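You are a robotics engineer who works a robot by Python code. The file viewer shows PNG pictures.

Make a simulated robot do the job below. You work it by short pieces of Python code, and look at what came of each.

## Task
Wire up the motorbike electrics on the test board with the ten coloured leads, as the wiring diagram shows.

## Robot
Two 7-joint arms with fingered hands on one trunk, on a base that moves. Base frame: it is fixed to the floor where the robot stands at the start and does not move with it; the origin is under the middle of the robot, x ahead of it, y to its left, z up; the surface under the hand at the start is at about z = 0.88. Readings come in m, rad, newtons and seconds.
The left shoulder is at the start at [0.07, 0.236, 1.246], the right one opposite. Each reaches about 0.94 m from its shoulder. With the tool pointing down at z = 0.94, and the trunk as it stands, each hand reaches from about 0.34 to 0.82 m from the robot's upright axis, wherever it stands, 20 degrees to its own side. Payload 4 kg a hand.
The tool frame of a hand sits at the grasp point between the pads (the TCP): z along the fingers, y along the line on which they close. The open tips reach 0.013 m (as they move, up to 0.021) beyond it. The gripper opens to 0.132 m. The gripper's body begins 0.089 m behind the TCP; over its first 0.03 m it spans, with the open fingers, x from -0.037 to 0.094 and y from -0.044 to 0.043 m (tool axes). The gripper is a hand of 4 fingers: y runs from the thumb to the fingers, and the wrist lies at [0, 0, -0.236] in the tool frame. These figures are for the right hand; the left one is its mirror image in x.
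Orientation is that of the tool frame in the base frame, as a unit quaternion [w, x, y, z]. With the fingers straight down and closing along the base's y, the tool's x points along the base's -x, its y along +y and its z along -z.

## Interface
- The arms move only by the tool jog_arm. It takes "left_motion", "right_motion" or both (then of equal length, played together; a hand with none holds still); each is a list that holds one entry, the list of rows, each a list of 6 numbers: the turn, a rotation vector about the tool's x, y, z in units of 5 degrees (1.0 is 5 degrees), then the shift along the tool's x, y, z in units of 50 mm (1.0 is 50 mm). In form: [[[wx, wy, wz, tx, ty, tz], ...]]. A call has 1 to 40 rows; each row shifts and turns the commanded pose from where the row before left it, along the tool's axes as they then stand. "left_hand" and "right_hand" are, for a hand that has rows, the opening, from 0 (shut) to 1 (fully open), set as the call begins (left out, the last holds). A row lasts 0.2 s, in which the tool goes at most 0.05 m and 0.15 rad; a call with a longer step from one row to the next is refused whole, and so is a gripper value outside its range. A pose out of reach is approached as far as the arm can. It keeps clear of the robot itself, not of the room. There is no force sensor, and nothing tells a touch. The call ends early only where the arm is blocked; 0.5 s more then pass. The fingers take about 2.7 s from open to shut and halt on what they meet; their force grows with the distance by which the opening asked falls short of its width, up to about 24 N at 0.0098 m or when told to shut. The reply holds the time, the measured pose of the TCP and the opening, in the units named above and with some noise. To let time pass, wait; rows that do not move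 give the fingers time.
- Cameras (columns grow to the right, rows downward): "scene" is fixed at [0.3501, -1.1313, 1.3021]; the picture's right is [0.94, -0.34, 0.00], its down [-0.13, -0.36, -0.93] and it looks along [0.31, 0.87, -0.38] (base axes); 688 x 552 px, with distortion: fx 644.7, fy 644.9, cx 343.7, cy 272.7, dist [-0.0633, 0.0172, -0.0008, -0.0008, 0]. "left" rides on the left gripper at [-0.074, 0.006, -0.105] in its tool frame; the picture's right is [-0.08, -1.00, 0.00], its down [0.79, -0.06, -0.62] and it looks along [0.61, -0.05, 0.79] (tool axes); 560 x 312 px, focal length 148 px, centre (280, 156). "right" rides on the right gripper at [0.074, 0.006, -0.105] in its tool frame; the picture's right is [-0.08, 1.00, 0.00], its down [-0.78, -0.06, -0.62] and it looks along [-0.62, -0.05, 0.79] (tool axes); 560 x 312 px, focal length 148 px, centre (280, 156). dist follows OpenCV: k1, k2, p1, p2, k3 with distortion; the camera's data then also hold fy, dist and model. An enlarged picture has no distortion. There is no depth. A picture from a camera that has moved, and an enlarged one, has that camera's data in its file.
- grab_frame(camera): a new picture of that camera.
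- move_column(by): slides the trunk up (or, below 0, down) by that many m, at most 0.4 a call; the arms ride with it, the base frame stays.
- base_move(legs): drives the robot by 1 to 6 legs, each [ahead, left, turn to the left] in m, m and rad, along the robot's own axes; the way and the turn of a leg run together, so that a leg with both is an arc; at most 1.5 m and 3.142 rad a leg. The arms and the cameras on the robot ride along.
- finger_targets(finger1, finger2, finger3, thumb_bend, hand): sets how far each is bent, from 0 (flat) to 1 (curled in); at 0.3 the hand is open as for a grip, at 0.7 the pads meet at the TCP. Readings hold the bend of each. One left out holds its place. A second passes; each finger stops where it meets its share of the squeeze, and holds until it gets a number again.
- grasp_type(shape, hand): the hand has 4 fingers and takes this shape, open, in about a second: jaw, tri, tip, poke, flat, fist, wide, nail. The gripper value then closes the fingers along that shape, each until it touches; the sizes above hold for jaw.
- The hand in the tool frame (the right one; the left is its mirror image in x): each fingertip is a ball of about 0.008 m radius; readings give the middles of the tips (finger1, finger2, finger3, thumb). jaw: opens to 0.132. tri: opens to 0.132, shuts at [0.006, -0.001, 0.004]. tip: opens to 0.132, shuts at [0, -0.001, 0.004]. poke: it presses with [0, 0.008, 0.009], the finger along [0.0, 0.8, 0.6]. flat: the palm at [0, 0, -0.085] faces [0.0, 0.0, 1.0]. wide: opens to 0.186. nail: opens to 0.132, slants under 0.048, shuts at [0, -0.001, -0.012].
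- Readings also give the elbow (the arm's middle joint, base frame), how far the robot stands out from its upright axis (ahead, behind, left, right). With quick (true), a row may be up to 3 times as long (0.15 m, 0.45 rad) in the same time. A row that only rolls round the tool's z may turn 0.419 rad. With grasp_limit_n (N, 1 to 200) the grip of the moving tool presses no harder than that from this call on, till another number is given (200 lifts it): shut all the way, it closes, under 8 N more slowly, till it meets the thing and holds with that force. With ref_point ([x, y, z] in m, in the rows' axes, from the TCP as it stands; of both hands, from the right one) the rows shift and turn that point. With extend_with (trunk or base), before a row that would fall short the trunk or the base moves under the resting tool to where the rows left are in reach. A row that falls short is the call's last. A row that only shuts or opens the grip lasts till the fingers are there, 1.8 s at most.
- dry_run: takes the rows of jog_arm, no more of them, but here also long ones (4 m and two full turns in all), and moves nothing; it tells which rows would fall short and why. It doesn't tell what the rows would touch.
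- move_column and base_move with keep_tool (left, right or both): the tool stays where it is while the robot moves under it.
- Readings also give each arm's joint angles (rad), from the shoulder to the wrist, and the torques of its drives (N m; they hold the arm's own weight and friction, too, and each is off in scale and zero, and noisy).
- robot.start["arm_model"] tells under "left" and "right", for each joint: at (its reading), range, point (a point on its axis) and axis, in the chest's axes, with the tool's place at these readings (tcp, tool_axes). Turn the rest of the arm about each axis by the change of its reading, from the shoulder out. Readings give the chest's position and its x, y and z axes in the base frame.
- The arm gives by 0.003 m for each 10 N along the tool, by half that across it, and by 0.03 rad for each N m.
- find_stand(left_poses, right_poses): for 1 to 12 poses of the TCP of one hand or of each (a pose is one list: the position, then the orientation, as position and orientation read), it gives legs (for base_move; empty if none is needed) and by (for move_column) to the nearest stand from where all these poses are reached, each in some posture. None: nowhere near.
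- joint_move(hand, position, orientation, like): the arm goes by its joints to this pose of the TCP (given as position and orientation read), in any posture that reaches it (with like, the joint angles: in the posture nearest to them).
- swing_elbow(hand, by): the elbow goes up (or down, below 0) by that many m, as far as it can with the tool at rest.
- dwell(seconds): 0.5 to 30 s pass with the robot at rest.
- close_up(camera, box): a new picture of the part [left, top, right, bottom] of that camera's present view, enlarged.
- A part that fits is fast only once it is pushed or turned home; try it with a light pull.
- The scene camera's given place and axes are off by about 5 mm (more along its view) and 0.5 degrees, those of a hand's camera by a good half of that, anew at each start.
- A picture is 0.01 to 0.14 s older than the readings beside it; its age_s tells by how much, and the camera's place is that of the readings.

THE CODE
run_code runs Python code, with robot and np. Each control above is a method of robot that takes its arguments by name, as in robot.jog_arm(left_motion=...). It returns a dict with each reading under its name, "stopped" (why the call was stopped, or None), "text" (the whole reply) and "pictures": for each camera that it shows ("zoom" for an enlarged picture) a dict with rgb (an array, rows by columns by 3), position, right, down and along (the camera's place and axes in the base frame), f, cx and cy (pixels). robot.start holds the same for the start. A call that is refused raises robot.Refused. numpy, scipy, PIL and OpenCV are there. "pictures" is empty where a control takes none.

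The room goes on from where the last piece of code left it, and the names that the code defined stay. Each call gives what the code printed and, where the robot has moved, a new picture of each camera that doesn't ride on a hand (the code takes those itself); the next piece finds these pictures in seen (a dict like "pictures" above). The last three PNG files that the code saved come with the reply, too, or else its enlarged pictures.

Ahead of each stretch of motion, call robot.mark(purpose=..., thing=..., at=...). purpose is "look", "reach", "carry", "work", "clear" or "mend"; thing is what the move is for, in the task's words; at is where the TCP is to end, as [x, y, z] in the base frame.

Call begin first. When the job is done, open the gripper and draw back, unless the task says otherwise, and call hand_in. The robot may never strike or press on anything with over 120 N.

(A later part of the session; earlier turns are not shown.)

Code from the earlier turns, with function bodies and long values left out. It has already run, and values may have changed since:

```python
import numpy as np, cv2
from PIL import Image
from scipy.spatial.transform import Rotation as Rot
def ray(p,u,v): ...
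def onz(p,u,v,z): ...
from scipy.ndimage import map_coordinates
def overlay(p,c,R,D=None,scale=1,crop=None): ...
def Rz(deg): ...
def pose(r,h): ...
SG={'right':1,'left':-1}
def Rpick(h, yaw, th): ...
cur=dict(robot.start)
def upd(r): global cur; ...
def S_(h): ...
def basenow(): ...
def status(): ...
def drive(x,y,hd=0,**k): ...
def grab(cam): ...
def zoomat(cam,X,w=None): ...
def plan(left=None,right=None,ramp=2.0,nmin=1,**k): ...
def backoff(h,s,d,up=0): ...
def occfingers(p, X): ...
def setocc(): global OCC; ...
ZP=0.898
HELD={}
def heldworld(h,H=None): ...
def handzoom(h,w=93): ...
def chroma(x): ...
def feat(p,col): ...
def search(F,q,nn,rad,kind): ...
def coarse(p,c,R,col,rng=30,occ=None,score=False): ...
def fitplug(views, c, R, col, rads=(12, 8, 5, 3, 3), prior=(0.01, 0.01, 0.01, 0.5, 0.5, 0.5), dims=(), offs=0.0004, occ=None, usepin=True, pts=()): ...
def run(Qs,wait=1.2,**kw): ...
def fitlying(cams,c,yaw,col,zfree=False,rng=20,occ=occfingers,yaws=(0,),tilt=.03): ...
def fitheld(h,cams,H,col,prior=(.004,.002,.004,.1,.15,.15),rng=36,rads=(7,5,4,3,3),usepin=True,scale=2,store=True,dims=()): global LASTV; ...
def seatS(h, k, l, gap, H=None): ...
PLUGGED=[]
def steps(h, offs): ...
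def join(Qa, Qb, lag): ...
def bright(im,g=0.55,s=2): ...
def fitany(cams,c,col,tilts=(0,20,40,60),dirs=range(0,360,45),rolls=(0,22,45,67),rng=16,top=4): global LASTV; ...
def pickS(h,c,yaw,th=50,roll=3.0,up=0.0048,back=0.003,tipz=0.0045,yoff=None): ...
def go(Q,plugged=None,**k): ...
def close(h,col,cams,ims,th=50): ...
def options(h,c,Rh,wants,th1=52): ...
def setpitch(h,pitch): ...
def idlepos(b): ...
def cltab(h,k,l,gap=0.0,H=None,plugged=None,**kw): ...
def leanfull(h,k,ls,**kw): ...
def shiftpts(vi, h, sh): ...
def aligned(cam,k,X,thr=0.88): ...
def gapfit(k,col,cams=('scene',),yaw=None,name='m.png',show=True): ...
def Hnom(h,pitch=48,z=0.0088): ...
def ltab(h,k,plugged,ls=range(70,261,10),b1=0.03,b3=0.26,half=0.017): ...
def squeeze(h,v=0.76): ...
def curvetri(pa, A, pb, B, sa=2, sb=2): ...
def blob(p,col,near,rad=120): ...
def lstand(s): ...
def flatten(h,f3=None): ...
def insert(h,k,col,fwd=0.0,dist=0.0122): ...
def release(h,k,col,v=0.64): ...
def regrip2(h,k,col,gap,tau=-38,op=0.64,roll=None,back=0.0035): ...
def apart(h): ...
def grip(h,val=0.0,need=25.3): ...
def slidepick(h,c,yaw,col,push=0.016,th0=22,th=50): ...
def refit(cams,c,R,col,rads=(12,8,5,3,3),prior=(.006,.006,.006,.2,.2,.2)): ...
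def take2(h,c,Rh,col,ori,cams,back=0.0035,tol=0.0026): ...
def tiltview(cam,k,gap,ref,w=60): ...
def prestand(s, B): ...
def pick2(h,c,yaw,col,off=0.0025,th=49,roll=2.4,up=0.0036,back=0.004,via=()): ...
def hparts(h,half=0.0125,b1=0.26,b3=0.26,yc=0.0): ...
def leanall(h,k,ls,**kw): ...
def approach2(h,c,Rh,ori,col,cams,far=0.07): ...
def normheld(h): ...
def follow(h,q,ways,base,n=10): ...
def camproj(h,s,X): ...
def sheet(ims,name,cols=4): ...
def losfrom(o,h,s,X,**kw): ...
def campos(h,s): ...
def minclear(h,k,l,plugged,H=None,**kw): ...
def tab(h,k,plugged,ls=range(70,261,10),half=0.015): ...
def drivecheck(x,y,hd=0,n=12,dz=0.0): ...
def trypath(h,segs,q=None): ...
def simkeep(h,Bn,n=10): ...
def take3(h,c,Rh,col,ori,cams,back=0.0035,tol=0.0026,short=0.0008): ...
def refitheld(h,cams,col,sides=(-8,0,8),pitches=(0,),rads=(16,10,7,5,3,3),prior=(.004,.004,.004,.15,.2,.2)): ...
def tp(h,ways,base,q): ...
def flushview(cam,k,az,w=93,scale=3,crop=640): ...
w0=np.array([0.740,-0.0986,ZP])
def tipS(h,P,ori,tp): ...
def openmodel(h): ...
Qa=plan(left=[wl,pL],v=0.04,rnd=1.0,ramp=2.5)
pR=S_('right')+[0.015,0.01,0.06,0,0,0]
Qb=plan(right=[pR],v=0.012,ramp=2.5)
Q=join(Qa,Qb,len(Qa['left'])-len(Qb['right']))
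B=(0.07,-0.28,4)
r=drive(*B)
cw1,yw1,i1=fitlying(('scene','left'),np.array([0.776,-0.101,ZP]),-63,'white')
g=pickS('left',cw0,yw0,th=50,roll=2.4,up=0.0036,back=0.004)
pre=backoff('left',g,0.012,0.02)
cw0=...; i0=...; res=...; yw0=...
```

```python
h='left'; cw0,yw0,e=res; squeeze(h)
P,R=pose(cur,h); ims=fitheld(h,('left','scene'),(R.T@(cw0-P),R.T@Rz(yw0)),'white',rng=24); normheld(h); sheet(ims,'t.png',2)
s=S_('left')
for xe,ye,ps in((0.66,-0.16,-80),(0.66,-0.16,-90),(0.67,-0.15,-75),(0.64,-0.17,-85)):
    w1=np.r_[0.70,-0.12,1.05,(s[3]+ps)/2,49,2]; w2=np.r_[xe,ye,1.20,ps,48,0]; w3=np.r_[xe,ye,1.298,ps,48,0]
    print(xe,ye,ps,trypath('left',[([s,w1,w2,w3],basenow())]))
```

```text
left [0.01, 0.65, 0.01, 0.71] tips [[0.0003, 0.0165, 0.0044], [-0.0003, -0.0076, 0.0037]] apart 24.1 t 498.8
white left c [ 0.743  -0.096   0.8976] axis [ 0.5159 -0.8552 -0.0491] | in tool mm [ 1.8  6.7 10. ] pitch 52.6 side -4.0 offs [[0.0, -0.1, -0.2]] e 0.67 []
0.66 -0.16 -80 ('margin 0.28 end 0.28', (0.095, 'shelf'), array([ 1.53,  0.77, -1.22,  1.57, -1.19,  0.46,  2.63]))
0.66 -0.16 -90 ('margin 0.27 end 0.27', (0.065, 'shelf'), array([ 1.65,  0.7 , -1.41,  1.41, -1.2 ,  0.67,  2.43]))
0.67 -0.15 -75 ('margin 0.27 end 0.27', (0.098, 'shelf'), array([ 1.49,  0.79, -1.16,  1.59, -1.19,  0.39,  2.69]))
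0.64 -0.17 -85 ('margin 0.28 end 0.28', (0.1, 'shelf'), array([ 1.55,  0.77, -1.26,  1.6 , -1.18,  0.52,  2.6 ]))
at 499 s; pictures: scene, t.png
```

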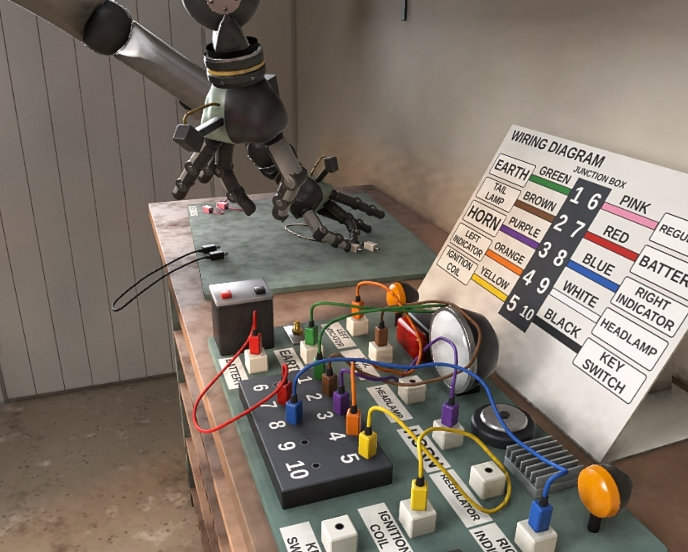

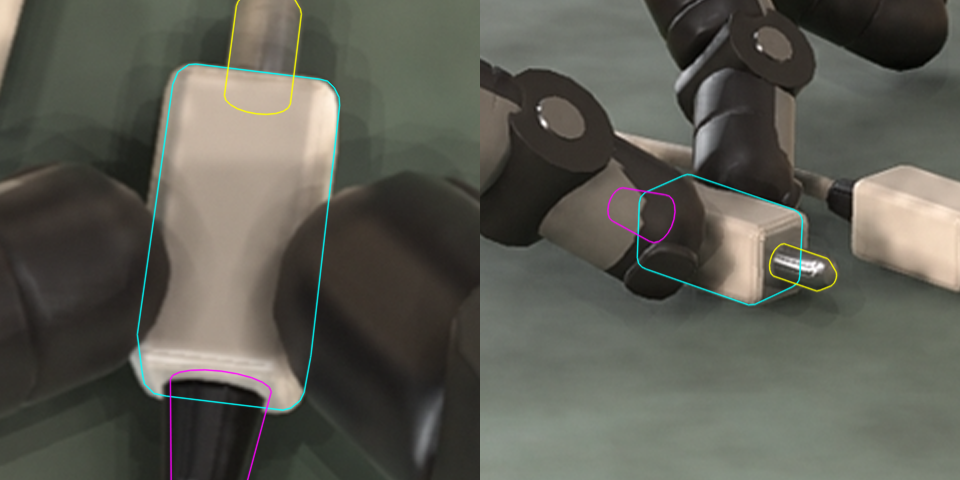

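```python
s=S_('left'); w1=np.r_[0.71,-0.115,1.05,-68,49,2]; w2=np.r_[0.675,-0.15,1.21,-78,48,0]; w3=np.r_[0.67,-0.155,1.299,-78,48,0]
robot.mark(purpose='carry',thing='white lead',at=[float(x) for x in w3[:3]])
go(plan(left=[s+[-0.002,0,0.03,0,0,0]],v=0.015,ramp=1.0),wait=0.0)
Q1=plan(left=[w1,w2],v=0.04,rnd=1.0,ramp=1.5)['left']; Q2=plan(left=[w3],v=0.011,ramp=1.5,start=Q1[-1])['left']
if go({'left':np.vstack([Q1,Q2[1:]])},wait=1.2,left_hand=0.0):
    ims=fitheld('left',('left',),HELD['left'],'white',rng=24,rads=(7,5,4,3,3),prior=(.003,.003,.003,.1,.06,.1)); normheld('left')
    p=zoomat('scene',np.array([0.68,-0.10,0.92]),150); ims.append(p['rgb']); sheet(ims,'t.png',2); print(cur['left_bend'],apart('left'))
```

```text
left rows 4 joint margin min 0.49 end 0.58 | hand 0.001 mat at 0 | arm 0.089 mat at 0 q [ 0.95  0.69 -1.42  1.19 -0.45  0.2   2.43]
arm-arm 0.339 at 4, end 0.339
dry ok
left at [  0.732   -0.0931   0.9349 -58.1537  49.9862   3.9975] err mm [ 0.5  1.6 -0.2] deg [-0.04  0.06 -0.02] settled [1.1 0.8 2.1] open 0.0985 t 499.9
left rows 19 joint margin min 0.29 end 0.29 | hand 0.031 mat at 0 | arm 0.089 shelf at 13 q [ 1.54  0.77 -1.23  1.55 -1.17  0.45  2.65]
arm-arm 0.263 at 8, end 0.273
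dry ok
left at [  0.6685  -0.1569   1.2965 -77.8231  47.8356   0.1664] err mm [-1.5 -1.9 -2.5] deg [ 0.18 -0.16  0.17] settled [ 1.7 -0.2  0.7] open 0.0114 t 504.6
white left c [ 0.678  -0.1634  1.2879] axis [ 0.1422 -0.9862 -0.0843] | in tool mm [ 0.8  7.8 11.9] pitch 52.7 side -4.1 offs [] e 0.36 []
[0.15, 0.66, 0.26, 0.7] 24.113066996962456
at 506 s; pictures: scene, t.png
```

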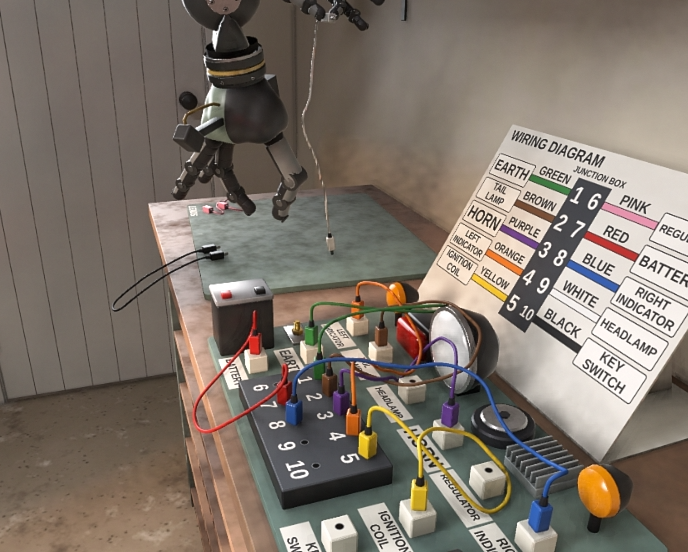

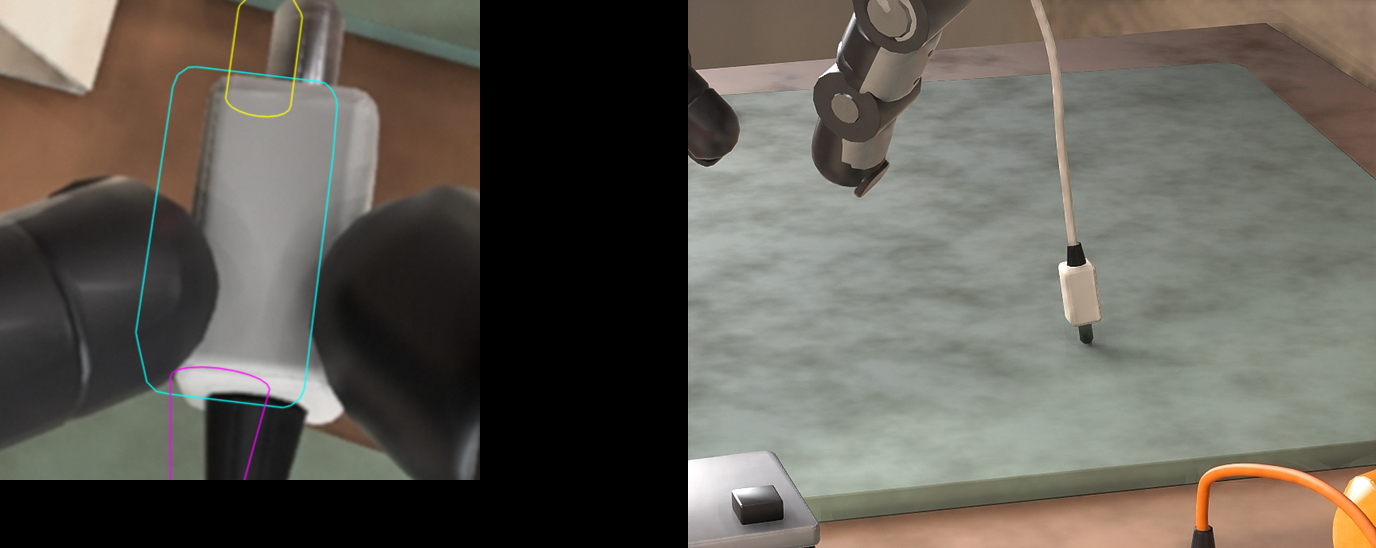

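```python
def refitheld(h,cams,col,sides=(-4,0,4),pitches=(0,),twists=(0,),rads=(12,8,5,3,3),prior=(.004,.004,.004,.2,.1,.15),rng=50):
    setocc(); ct,Rp=HELD[h]; P,Rt=pose(cur,h); c0=P+Rt@ct; V=[handzoom(h) if k==h else zoomat(k,c0) for k in cams]; out=[]
    for sd in sides:
      for pt in pitches:
       for tw in twists:
        R=Rt@Rp@Rot.from_euler('zyx',[sd,pt,tw],degrees=True).as_matrix(); uv,sc_=coarse(V[0],c0,R,col,rng,occfingers,True); o,d=ray(V[0],*uv); out.append((sc_,o+d*np.linalg.norm(c0-o),R,(sd,pt,tw)))
    out.sort(key=lambda t:-t[0]); print([(round(float(t[0]),4),t[3]) for t in out[:4]])
    sc_,c1,R,_=out[0]; c1,R1,D,O,e=fitplug(V,c1,R,col,rads=rads,prior=prior,occ=occfingers)
    HELD[h]=(Rt.T@(c1-P),Rt.T@R1); normheld(h); a=HELD[h][1][:,0]
    print(col,h,'in tool',(HELD[h][0]*1000).round(1),'pitch %.1f side %.1f'%(np.degrees(np.arctan2(a[2],a[0]*SG[h])),np.degrees(np.arcsin(a[1]))),'twist %.1f'%np.degrees(np.arcsin(HELD[h][1][1,2])),'e %.2f'%e,np.round(np.array(O[1:])*1000,1).tolist())
    return [overlay(p,c1+o,R1,scale=2,crop=480) for p,o in zip(V,O)]
HELD['left']=(np.array([0.0018,0.004,0.010]),HELD['left'][1])
ims=refitheld('left',('left',),'white',sides=(-2,0,2),twists=(-25,-12,0,12,25),rng=20)
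ims.append(bright(zoomat('scene',heldworld('left')[0],50)['rgb'],0.7,1)); ims.append(bright(handzoom('left',60)['rgb'],0.7,1)); sheet(ims,'t.png',3); print(np.array(cur['left_fingertips']))
```

```text
[(0.0226, (-2, 0, 0)), (0.0182, (0, 0, 0)), (0.0166, (-2, 0, 12)), (0.0156, (2, 0, 0))]
white left in tool [ 2.1  4.7 11.8] pitch 53.2 side -4.5 twist -0.9 e 0.38 []
[[-0.0235  0.0894 -0.0013]
 [-0.001   0.0155  0.0044]
 [ 0.0232  0.0781  0.0038]
 [ 0.0002 -0.0085  0.0024]]
at 506 s; pictures: t.png
```

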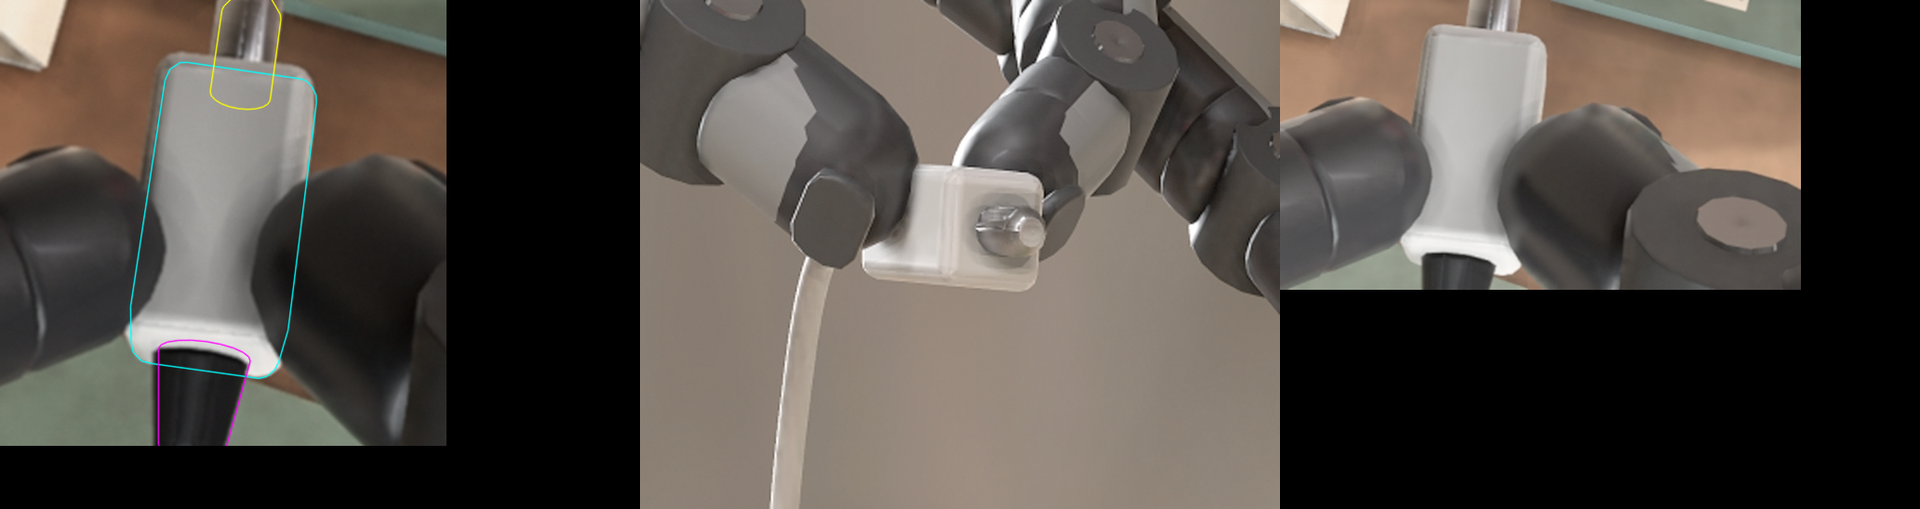

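```python
c=onz(grab('scene'),331,243,0.913); print(c)
c,Rh,ims=fitany(('scene','right','left'),c,'white',tilts=(0,10,20),rng=24); sheet(ims,'t.png',3)
options('right',c,Rh,range(170,351,45),th1=53)
```

```text
[ 0.6988 -0.1042  0.913 ]
[([0.15, -0.08, -0.98], 0.61), ([0.15, -0.09, -0.98], 0.6), ([0.11, -0.07, -0.99], 0.47), ([0.19, 0.07, -0.98], 0.63)]
white c [ 0.6978 -0.1032  0.9122] axis [ 0.1104 -0.0722 -0.9913] tilt 8 to az -33 face az -6 tip z over mat -0.2 offs [[0.1, -0.1, 0.0], [0.2, -0.0, 0.0]] e 0.47
170 [  0.694  -0.103   0.918 177.244 -43.642   4.8  ] (np.float64(0.006782557270151077), 'mat') 0.18
215 [  0.694  -0.103   0.918 177.244 -43.642   4.8  ] (np.float64(0.006782557270151077), 'mat') 0.18
260 [  0.697  -0.106   0.919 268.773 -33.243   8.055] (np.float64(0.0060615326920994), 'mat') 0.42
305 [  0.697  -0.106   0.919 268.773 -33.243   8.055] (np.float64(0.0060615326920994), 'mat') 0.42
350 [  0.7    -0.103   0.919 351.904 -30.196  -4.018] (np.float64(0.014398436087228893), 'mat') -1
at 506 s; pictures: t.png
```

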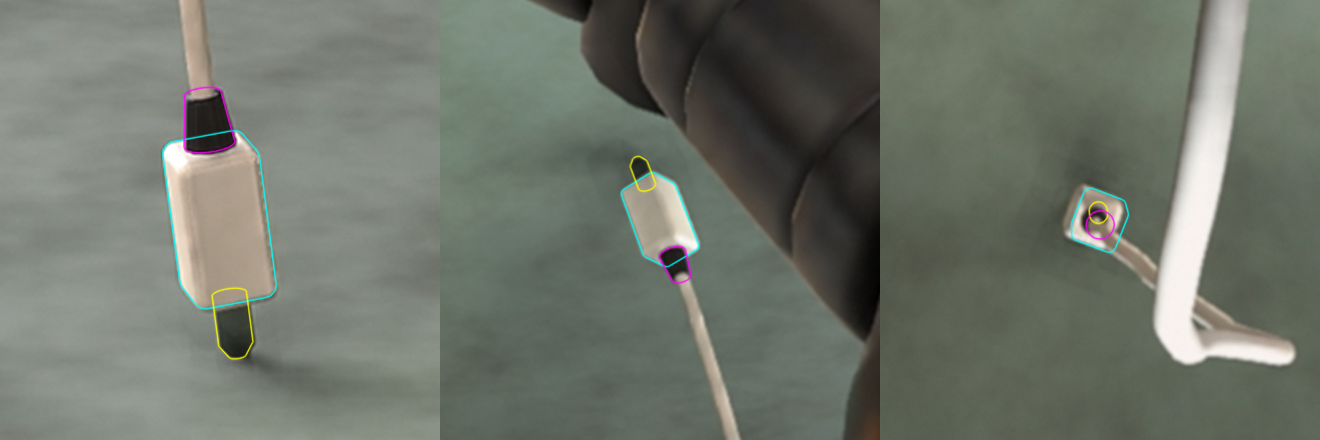

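```python
ori=(266,-34,5)
c,Rh=approach2('right',c,Rh,ori,'white',('right','scene','left'),far=0.08)
options('right',c,Rh,(260,),th1=53); print(cur['right_bend'])
```

```text
right rows 16 joint margin min 0.19 end 0.52 | hand 0.018 mat at 16 | arm 0.134 li at 13 q [ 1.2   0.12 -1.73  0.95 -0.65  0.09 -0.59]
arm-arm 0.104 at 16, end 0.104
dry ok
right at [  0.6955  -0.1311   0.9254 265.8553 -34.089    5.0574] err mm [ 0.   0.1 -1.6] deg [-0.14 -0.09  0.06] settled [-0.3 -2.3  0.4] open 0.0252 t 509.9
white [ 0.6947 -0.1023  0.9111] axis [ 0.113 -0.121 -0.986] az -1 e 0.47
260 [  0.694  -0.104   0.918 272.965 -29.936   7.703] (np.float64(0.006703765442137785), 'mat') 0.35
[0.01, 0.62, 0.01, 0.62]
at 510 s; pictures: scene, t.png
```

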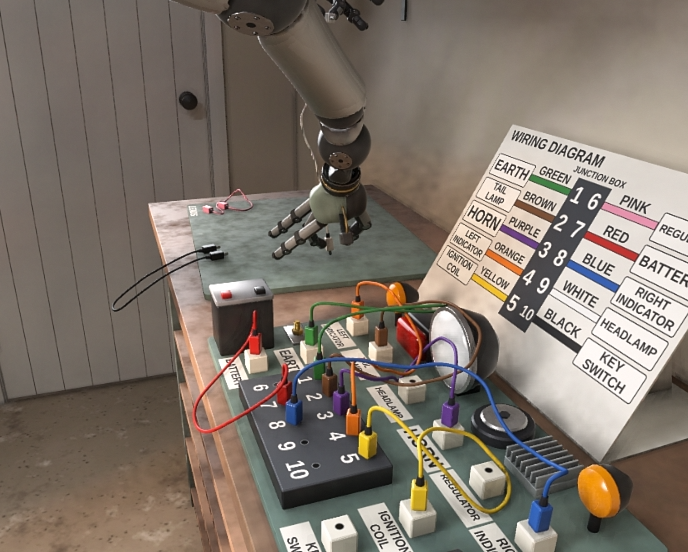

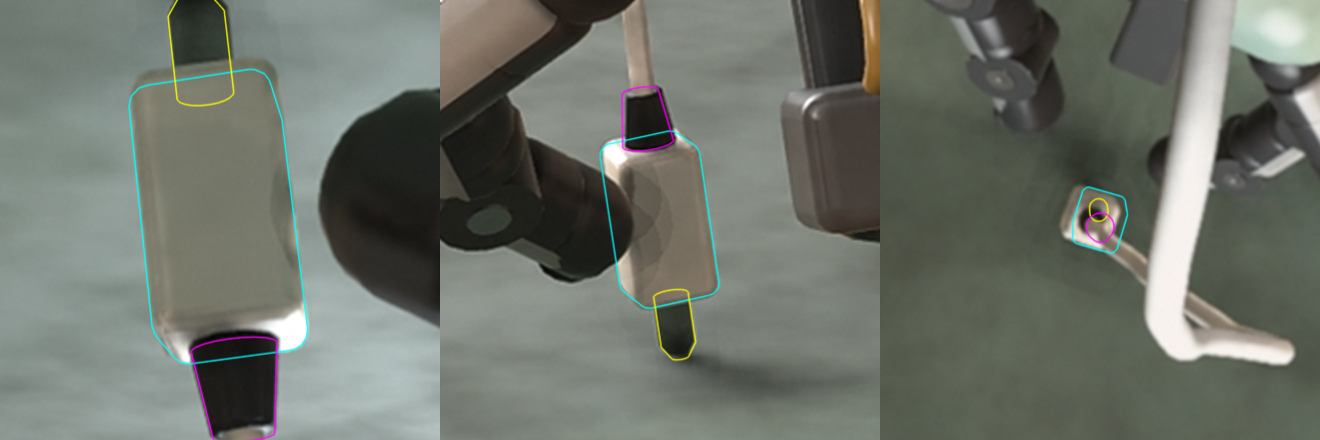

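```python
_feat=feat
WMIX=[0.15,5.0]
def feat(p,col):
    if col!='white': return _feat(p,col)
    im=cv2.GaussianBlur(p['rgb'].astype(np.float32),(0,0),1.0); I=np.log(im.mean(2)+12)
    s=I*WMIX[0]+chroma(im)@np.array([1,-0.3,-0.7],np.float32)*WMIX[1]
    return np.stack([s,I],-1).astype(np.float32)
V=[zoomat(k,c) for k in('right','scene','left')]
def norm8(F): a,b=np.percentile(F,[1,99]); return np.repeat((np.clip((F-a)/(b-a),0,1)*255).astype(np.uint8)[...,None],3,2)
sheet([norm8(feat(p,'white')[...,0]) for p in V],'u.png',3)
c,Rh,ims=refit(('right','scene','left'),c,Rh,'white'); sheet(ims,'t.png',3)
```

```text
white [ 0.6939 -0.1067  0.9123] axis [ 0.117 -0.021 -0.993] az -4 e 0.42
at 510 s; pictures: u.png, t.png
```

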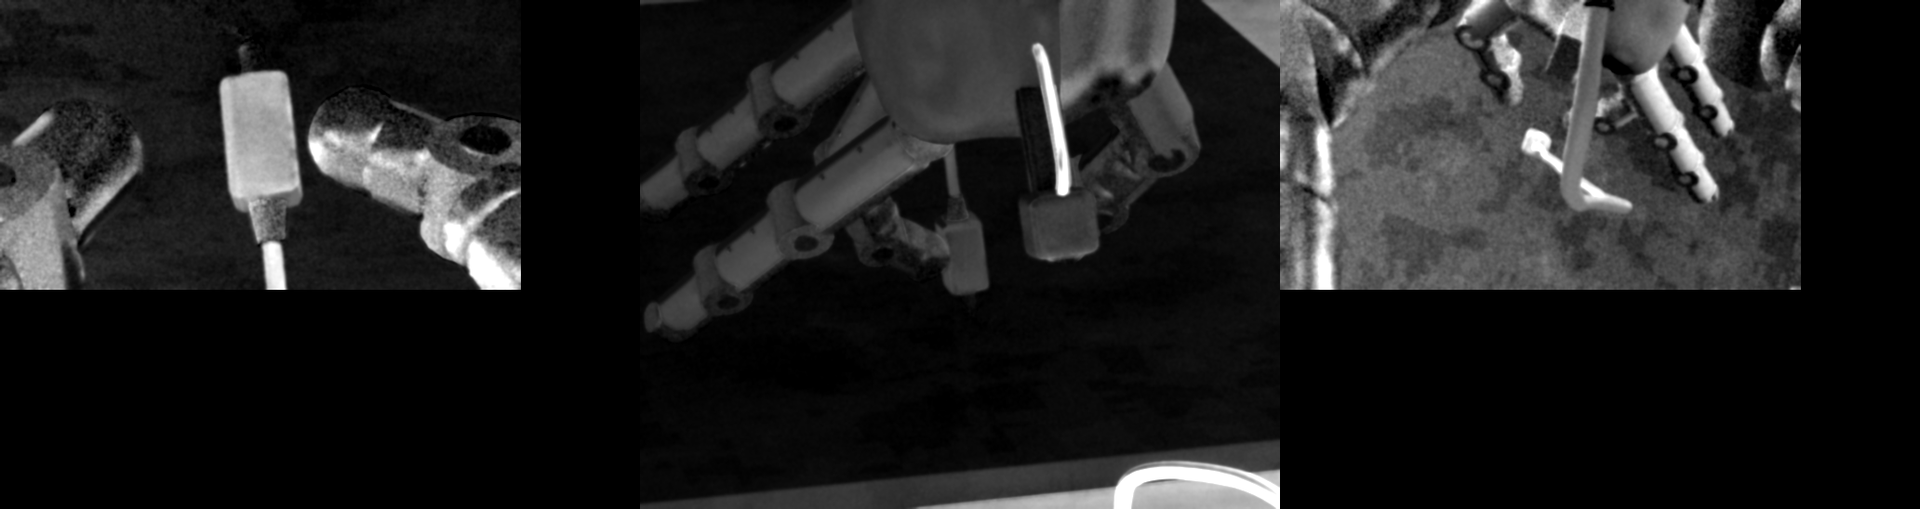

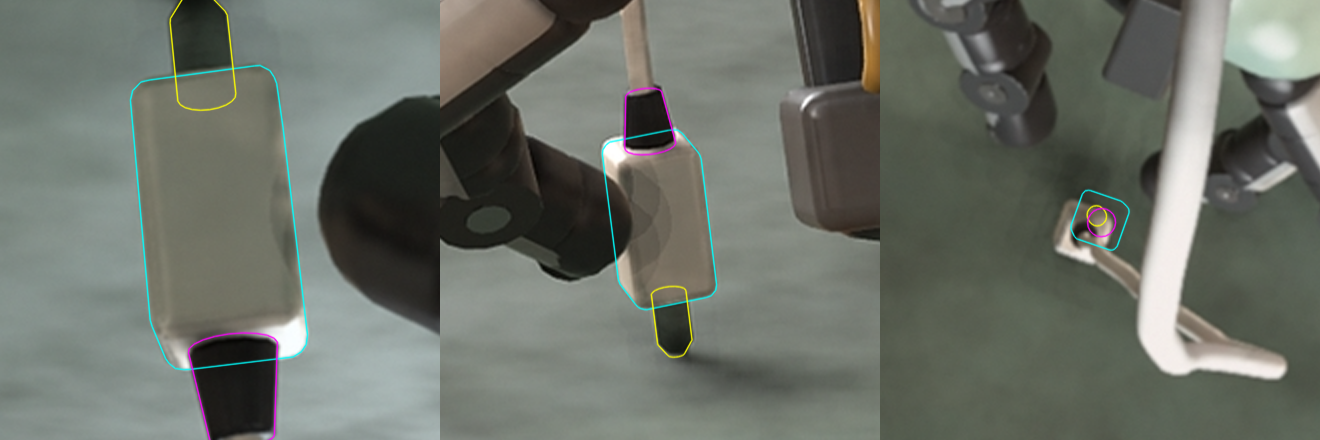

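```python
c=c+[0,0.0008,0]
c,Rh=take3('right',c,Rh,'white',(267,-35,5),('right','scene'))
Image.fromarray(bright(zoomat('left',c,50)['rgb'],0.7,2)).save('u.png')
```

```text
right rows 2 joint margin min 0.44 end 0.44 | hand 0.011 mat at 2 | arm 0.134 diag at 0 q [ 1.25  0.04 -1.91  0.89 -0.52  0.2  -0.47]
arm-arm 0.097 at 2, end 0.097
dry ok
right at [  0.6908  -0.1067   0.919  267.0624 -34.6707   5.1531] err mm [-2.6  1.9 -0.7] deg [0.06 0.33 0.15] settled [-2.   0.7 -1.8] open 0.0252 t 510.8
white [ 0.6915 -0.1078  0.9126] axis [ 0.131  0.001 -0.991] az -6 e 0.71
plug off the aim, tool mm [ 2.6 -0.5 -2.1]
right [0.01, 0.63, 0.01, 0.72] tips [[0.0003, 0.0192, 0.0052], [0.0006, -0.0053, 0.0006]] apart 24.9 t 512.7
white right c [ 0.6911 -0.1082  0.914 ] axis [ 0.1579 -0.0428 -0.9865] | in tool mm [4.9 2.1 4.5] pitch 53.6 side -5.1 offs [[-0.0, 0.0, 0.0]] e 0.22 []
at 513 s; pictures: scene, t.png, u.png
```

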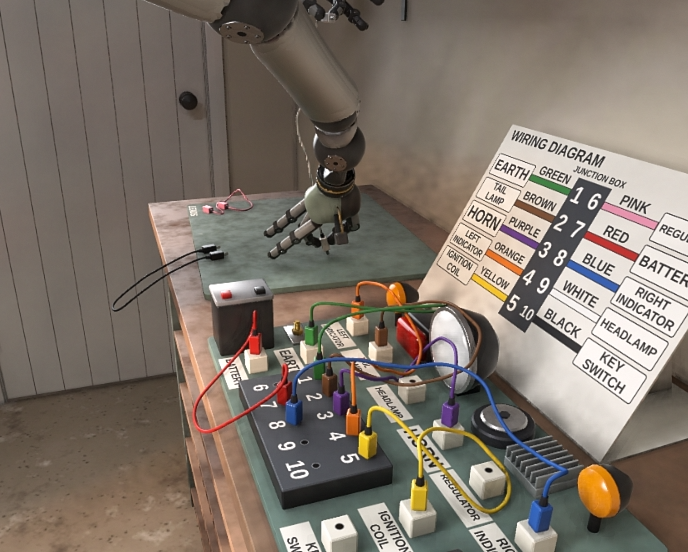

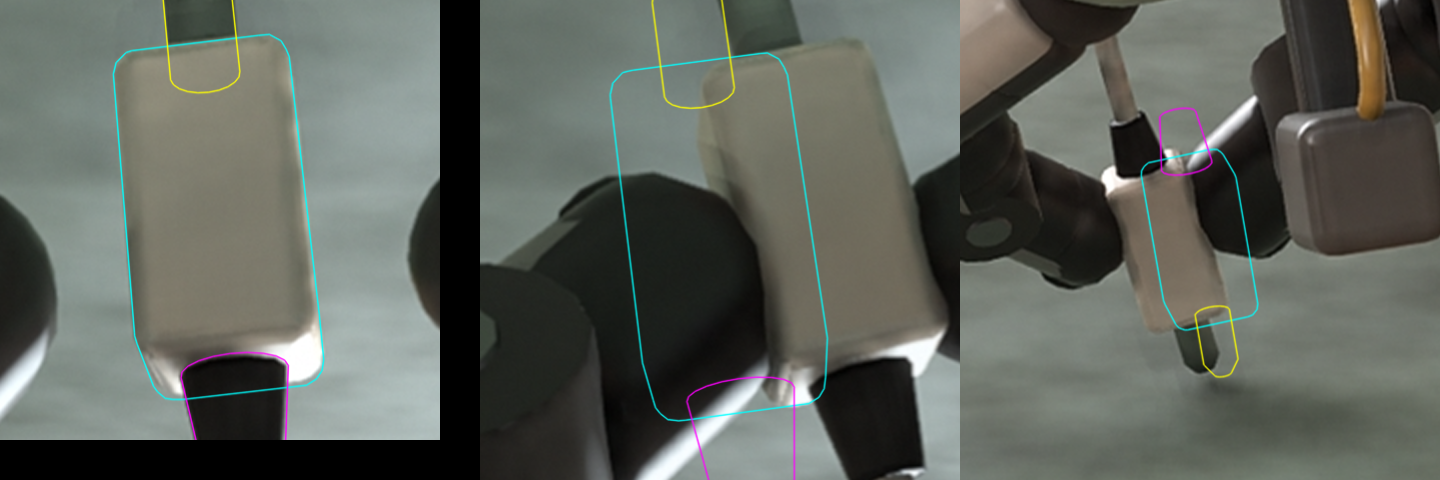

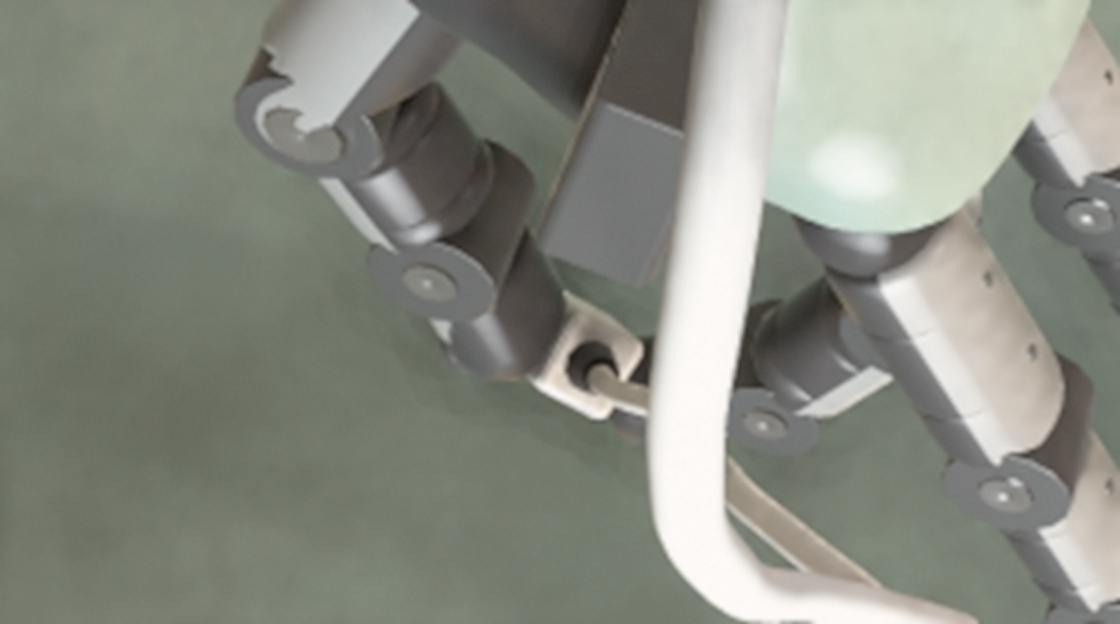

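```python
HELD['right']=(np.array([0.003,0.008,0.005]),HELD['right'][1])
ims=refitheld('right',('right','scene'),'white',sides=(-8,-4,0,4,8),twists=(-12,0,12),rng=24); sheet(ims,'t.png',2)
leanall('right','9',range(120,156,5),b1=0.27,b3=0.26,half=0.0125,yc=0.0065); print(cltab('right','9',138,b1=0.27,yc=0.0065))
```

```text
[(0.0519, (8, 0, 12)), (0.0504, (8, 0, 0)), (0.0487, (4, 0, 0)), (0.0479, (0, 0, -12))]
white right in tool [7.  9.2 0.9] pitch 55.0 side -11.3 twist 2.4 e 0.64 [[0.9, -0.2, 0.3]]
r 9 120 f2 9p8 th -4p5
r 9 125 f2 8p8 th -3p5
r 9 130 f2 8p8 th -1p5 f1 19jb
r 9 135 f2 7p8 th 2p5 f1 16jb f3 20p7
r 9 140 f2 5p8 th 5p5 f1 13jb f3 14p7
r 9 145 f2 4p8 th 7p5 f1 10jb f3 8p7
r 9 150 f2 3p8 th 10p5 f1 8jb f3 2p7
r 9 155 f2 1p8 th 13p5 f1 6jb f3 -3p7
{'f2': (np.float64(0.005928314663139526), 'p8'), 'th': (np.float64(0.0005910275951404118), 'jb'), 'f1': (np.float64(0.01440873861633716), 'jb'), 'f3': (np.float64(0.016440638168212673), 'p7'), 'body': (np.float64(0.061168706030975684), 'jb')}
at 513 s; pictures: t.png
```

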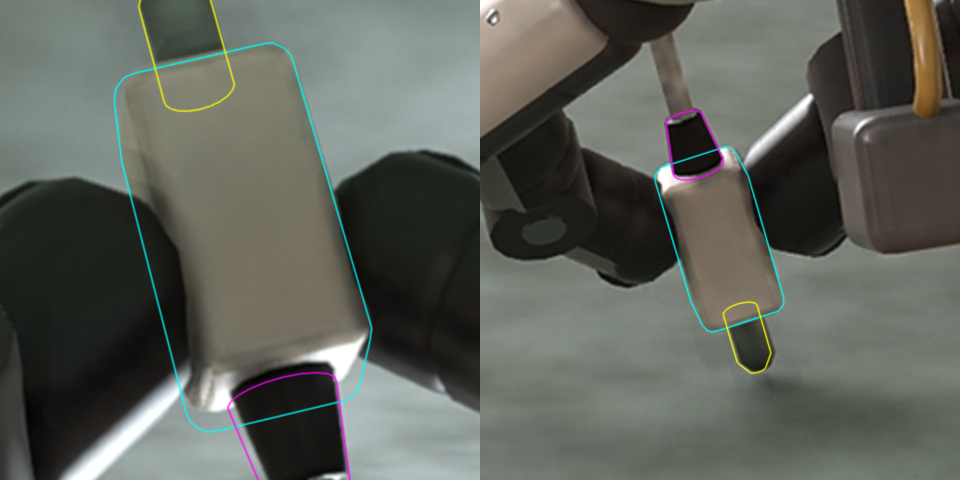

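```python
robot.mark(purpose='mend',thing='white lead, second plug',at=[float(x) for x in S_('right')[:3]])
upd(robot.finger_targets(finger2=0.76,thumb_bend=0.675,hand='right')); print(cur['right_bend'],np.array(cur['right_fingertips'])[[1,3]],apart('right'))
WMIX[:]=[0.35,3.0]
F=np.array(cur['right_fingertips']); HELD['right']=(np.array([0.003,(F[1,1]+F[3,1])/2+0.001,0.005]),HELD['right'][1])
ims=refitheld('right',('right','scene'),'white',sides=(-10,-5,0,5,10),rng=24,rads=(8,5,3,3)); sheet(ims,'t.png',2)
```

```text
[0.01, 0.72, 0.02, 0.63] [[-0.0006  0.0056  0.001 ]
 [-0.0006 -0.0215  0.0029]] 27.166523517005263
[(0.0247, (-10, 0, 0)), (0.0216, (-5, 0, 0)), (0.0166, (0, 0, 0)), (0.0164, (5, 0, 0))]
white right in tool [ 6.2 -3.   2.6] pitch 58.8 side 2.5 twist 1.7 e 0.54 [[0.1, 0.1, 0.2]]
at 514 s; pictures: scene, t.png
```

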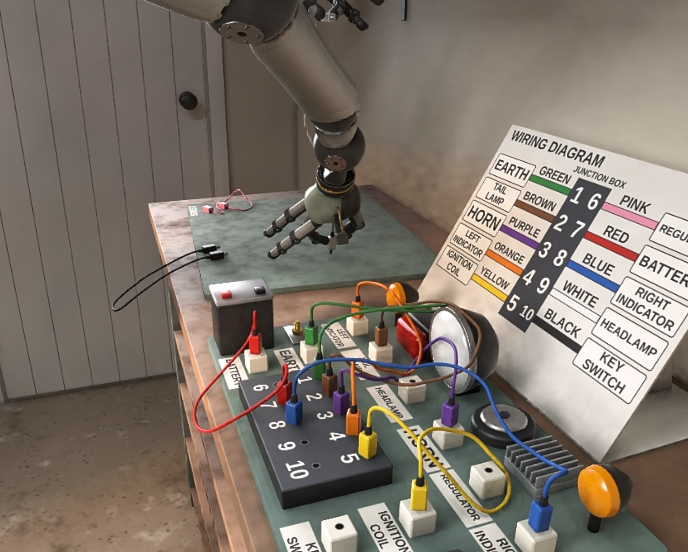

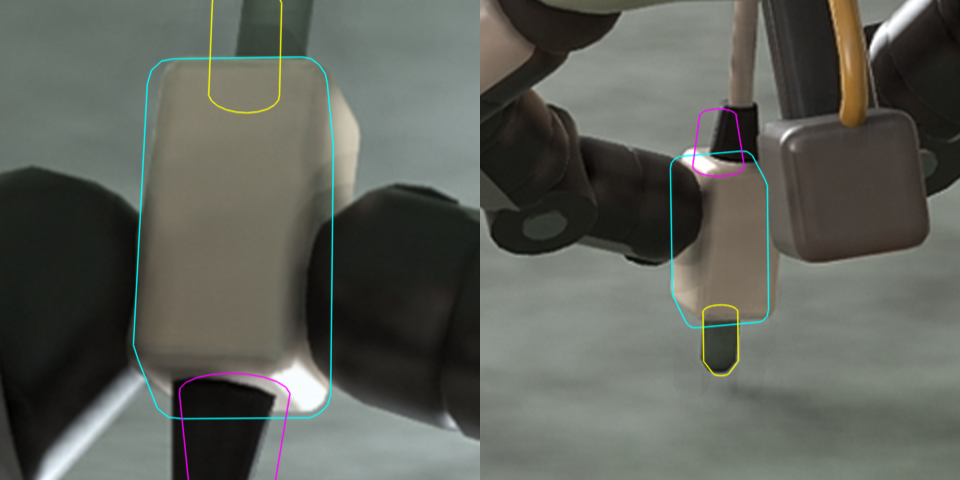

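```python
h='right'; robot.mark(purpose='carry',thing='white lead',at=[0.495,-0.646,0.935])
run(steps(h,[[0,0,0.002],[0,0,0.005],[0,0,0.008],[0,0,0.011],[0,0,0.013]]),wait=0.3,right_hand=0.0); upd(robot.jog_arm(right_motion=[[[0.]*6]]))
print(cur['right_bend'],np.array(cur['right_fingertips'])[[1,3]],apart('right'))
F=np.array(cur['right_fingertips']); HELD['right']=(np.array([0.004,(F[1,1]+F[3,1])/2+0.001,0.004]),HELD['right'][1]); setpitch('right',55)
ims=refitheld('right',('right','scene'),'white',sides=(-10,-5,0,5,10),twists=(-12,0,12),rng=24,rads=(8,5,3,3)); sheet(ims,'t.png',2)
```

```text
right at [  0.6938  -0.1097   0.9318 266.9594 -34.8391   5.213 ] err mm [ 0.9 -2.8 -1.8] deg [-0.05 -0.04  0.12] settled [ 0.9 -3.  -1.2] open 0.0158 t 515.5
[0.26, 0.71, 0.27, 0.64] [[-0.0005  0.0072  0.0017]
 [ 0.0006 -0.0186  0.0018]] 25.823632587225212
[(0.0452, (5, 0, 12)), (0.0441, (10, 0, 12)), (0.0406, (0, 0, 0)), (0.0398, (5, 0, -12))]
white right in tool [ 7.5 -5.7  1.1] pitch 54.0 side 3.4 twist 12.7 e 0.59 [[-0.3, 0.2, 0.3]]
at 516 s; pictures: scene, t.png
```

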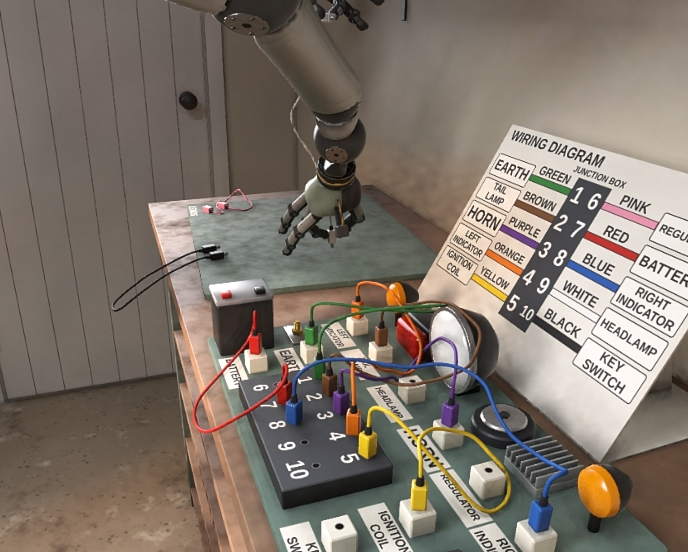

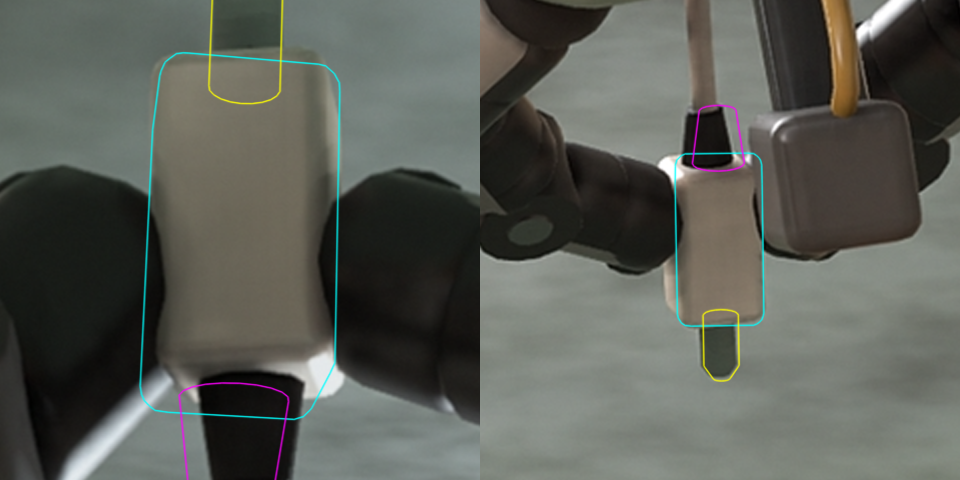

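```python
_search=search
def feat(p,col):
    if col not in('white','black'): return _feat(p,col)
    im=cv2.GaussianBlur(p['rgb'].astype(np.float32),(0,0),0.9); I=np.log(im.mean(2)+12); ch=chroma(im)
    s=I*WMIX[0]+ch@np.array([1,-0.3,-0.7],np.float32)*WMIX[1] if col=='white' else -I
    return np.concatenate([np.stack([s,I],-1),ch*3.5],-1).astype(np.float32)
def search(F,q,nn,rad,kind):
    if F.shape[2]==2: return _search(F,q,nn,rad,kind)
    s=np.arange(-rad-1.5,rad+1.6,0.5); pts=q[:,None]+s[None,:,None]*nn[:,None]
    V=np.stack([map_coordinates(F[...,c],[pts[...,1],pts[...,0]],order=1,mode='nearest') for c in range(1,5)],-1)
    G=np.linalg.norm(V[:,:-6]-V[:,6:],axis=2); g=np.tanh(G/0.3)*0.3*np.where(kind[:,None]==0,1,0.8); ss=s[3:-3]
    gw=(g+0.05*G)*np.exp(-0.5*(ss/(rad*0.9))**2); i=np.clip(gw.argmax(1),1,len(ss)-2); r_=np.arange(len(q))
    # centre of the edge: gradient-weighted mean around the peak
    k=np.clip(i[:,None]+np.arange(-4,5),0,len(ss)-1); w=G[r_[:,None],k]**3; d=(ss[k]*w).sum(1)/np.maximum(w.sum(1),1e-9)
    H,W=F.shape[:2]; ok=(q[:,0]>2)&(q[:,0]<W-3)&(q[:,1]>2)&(q[:,1]<H-3)
    return d,g[r_,i]*ok
def mkheld(h,ct,pitch,side=0,twist=0):
    a=np.array([SG[h]*np.cos(np.radians(pitch))*np.cos(np.radians(side)),np.sin(np.radians(side)),np.sin(np.radians(pitch))*np.cos(np.radians(side))])
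    ref=Rpick(h,0,pitch).T; z=ref[:,2]-a*(a@ref[:,2]); z/=np.linalg.norm(z); R=np.c_[a,np.cross(z,a),z]@Rot.from_euler('x',twist,degrees=True).as_matrix(); return np.array(ct)/1000.,R
WMIX[:]=[0.15,5.0]
ims=fitheld('right',('right','scene'),mkheld('right',(4,-5.2,3.5),55,1),'white',rng=0,rads=(6,4,3,3),prior=(.003,.003,.003,.1,.08,.08)); normheld('right')
ims+=fitheld('left',('left','scene'),mkheld('left',(1.5,4.5,10.5),53,-4),'white',rng=0,rads=(6,4,3,3),prior=(.003,.003,.003,.1,.08,.08)); normheld('left'); sheet(ims,'t.png',4)
```

```text
white right c [ 0.6976 -0.1106  0.9269] axis [ 0.0724 -0.0301 -0.9969] | in tool mm [ 6.4 -4.8  3.3] pitch 53.8 side -0.1 offs [[-0.4, 0.4, 0.7]] e 0.63 []
white left c [ 0.6734 -0.161   1.2897] axis [ 0.1311 -0.9902 -0.0477] | in tool mm [ 0.9  3.9 10.1] pitch 50.7 side -4.8 offs [[0.5, -0.2, -0.1]] e 0.74 []
at 516 s; pictures: t.png
```

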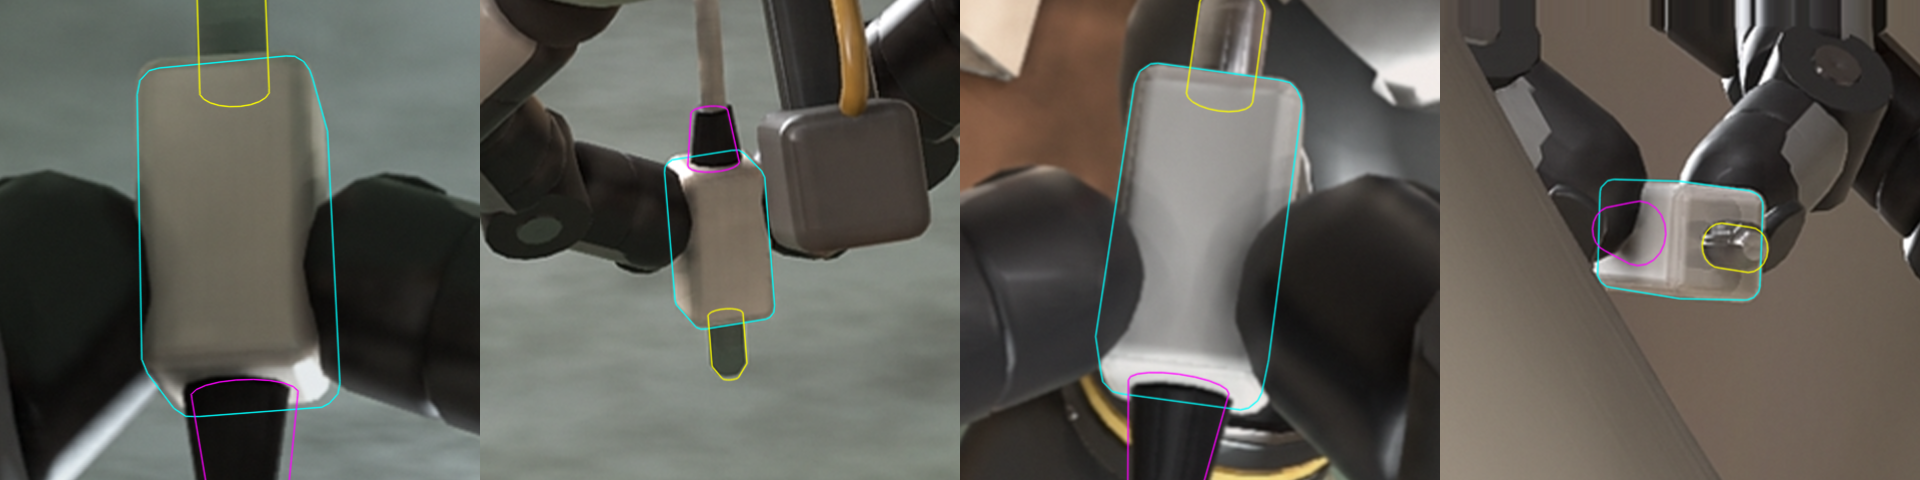

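```python
HELD['right']=mkheld('right',(4.8,-5.0,4.5),54,0.5)
leanall('right','9',range(120,156,5),b1=0.27,b3=0.26,half=0.0125,yc=-0.0055); print(cltab('right','9',135,b1=0.27,yc=-0.0055))
for b1,b3 in((0.15,0.26),(0.03,0.03),(0.15,0.6)):
    if b3>0.3: continue
    print(b1,b3); leanall('left','HEAD',range(150,206,5),b1=b1,b3=b3,half=0.0125,yc=0.0035,plugged=PLUGGED+['9'])
print(seatS('right','9',135,0),seatS('left','HEAD',175,0))
```

```text
r 9 120 f2 11p8 th 9p5
r 9 125 f2 10p8 th 10p5
r 9 130 f2 9p8 th 11p5 f1 20board
r 9 135 f2 8p8 th 13p5 f1 17board
r 9 140 f2 7p8 th 14p5 f1 15board
r 9 145 f2 5p8 th 17p5 f1 13jb f3 15p7
r 9 150 f2 3p8 th 19p5 f1 7jb f3 9p7
r 9 155 f2 1p8 f1 2jb f3 4p7
{'f2': (np.float64(0.006635209411148153), 'jb'), 'th': (np.float64(0.005870825869604199), 'jb'), 'f1': (np.float64(0.017273973685488664), 'board'), 'f3': (np.float64(0.02080713124473662), 'jb'), 'body': (np.float64(0.06726195434004163), 'jb')}
0.15 0.26
l HEAD 150 th 18pTAIL f1 6p3 f3 18pHORN body 18p1
l HEAD 155 f1 8p3 f3 13pHORN body 18p1
l HEAD 160 f1 12p3 f3 7pHORN body 17p1
l HEAD 165 f1 15p3 f3 3pHORN body 17p1
l HEAD 170 f1 18p3 f3 0pHORN body 11p7
l HEAD 175 f1 19pHORN f3 2pHORN body 10p7
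l HEAD 180 f1 11pHORN f3 6pHORN body 9p7
l HEAD 185 f1 4pHORN f3 11pHORN body 8p7
l HEAD 190 f1 -3pHORN f3 14head body 10p8
l HEAD 195 f1 -9pHORN f3 9head body 9p8
l HEAD 200 f1 -13pHORN f3 4head body 8p8
l HEAD 205 f1 -10pHORN f3 0head body 12p4
0.03 0.03
l HEAD 150 th 18pTAIL f1 1p4 body 18p1
l HEAD 155 f1 5p4 body 18p1
l HEAD 160 f1 10p4 body 17p1
l HEAD 165 f1 14p4 f3 16pHORN body 17p1
l HEAD 170 f1 18p4 f3 11pHORN body 11p7
l HEAD 175 f3 8pHORN body 10p7
l HEAD 180 f1 18pHORN f3 7pHORN body 9p7
l HEAD 185 f1 12pHORN f3 10pHORN body 8p7
l HEAD 190 f1 6pHORN f3 13pHORN body 10p8
l HEAD 195 f1 1pHORN f3 18pHORN body 9p8
l HEAD 200 f1 -2pHORN body 8p8
l HEAD 205 f1 -2pHORN f3 19head body 12p4
[  0.487   -0.6372   0.9353 225.3633 -35.9984   0.618 ] [   0.628    -0.5703    0.9358 -181.7318  -39.1695    6.2559]
at 516 s; pictures: none, as the robot has not moved
```

```python
gR=seatS('right','9',131,0); gL=seatS('left','HEAD',165,0)
cR=np.r_[0.495,-0.655,1.13,gR[3:]]; cL=np.r_[0.58,-0.44,1.14,-212,-33,3]; wL=np.r_[0.57,-0.48,1.07,-220,-28,3]
sL=S_('left'); sR=S_('right'); pk=np.r_[0.50,-0.84,1.07,250,-25,0]
for Bc in((0.0,-0.5,0),(0.0,-0.5,-10),(0.0,-0.45,-10),(0.03,-0.42,-5),(-0.02,-0.55,-10)):
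    bb=(Bc[0],Bc[1],np.radians(Bc[2]),1.43); pR=prestand(cR,Bc); pL=prestand(cL,Bc)
    a=tp('right',[sR,pR],basenow(),np.array(cur['right_joint angles'])); b=tp('left',[sL,pL],basenow(),np.array(cur['left_joint angles']))
    r1=tp('right',[cR,gR],bb,a[3]); r2=tp('right',[gR,gR+[-0.04,-0.04,0.1,0,0,0],pk],bb,r1[3]); r3=tp('left',[cL,wL,gL+[0,0,0.1,0,0,0],gL],bb,b[3])
    print(Bc,pR[:2].round(2),pL[:2].round(2),a[:2],b[:3],'|',r1[:3],r2[:3],r3[:3])
```

```text
(0.0, -0.5, 0) [ 0.58 -0.4 ] [ 0.65 -0.18] (0.26, 0.26) (0.21, 0.35, (0.029, 'shelf')) | (0.3, 0.57, (0.072, 'scenecam')) (0.26, 0.37, (0.069, 'scenecam')) (0.4, 0.59, (0.24, 'shelf'))
(0.0, -0.5, -10) [ 0.59 -0.31] [ 0.62 -0.08] (0.4, 0.4) (0.19, 0.34, (0.044, 'shelf')) | (0.44, 0.69, (0.091, 'scenecam')) (0.35, 0.35, (0.075, 'scenecam')) (0.4, 0.72, (0.233, 'shelf'))
(0.0, -0.45, -10) [ 0.6  -0.35] [ 0.63 -0.13] (0.42, 0.42) (0.2, 0.35, (0.039, 'shelf')) | (0.45, 0.7, (0.133, 'scenecam')) (0.32, 0.32, (0.101, 'scenecam')) (0.41, 0.67, (0.232, 'shelf'))
(0.03, -0.42, -5) [ 0.57 -0.44] [ 0.62 -0.21] (0.27, 0.27) (0.21, 0.39, (0.042, 'shelf')) | (0.31, 0.57, (0.135, 'scenecam')) (0.29, 0.3, (0.106, 'scenecam')) (0.43, 0.48, (0.231, 'shelf'))
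(-0.02, -0.55, -10) [ 0.6  -0.25] [ 0.63 -0.02] (0.48, 0.48) (0.18, 0.31, (0.041, 'shelf')) | (0.51, 0.77, (0.067, 'scenecam')) (0.38, 0.38, (0.056, 'scenecam')) (0.38, 0.76, (0.239, 'shelf'))
at 516 s; pictures: none, as the robot has not moved
```

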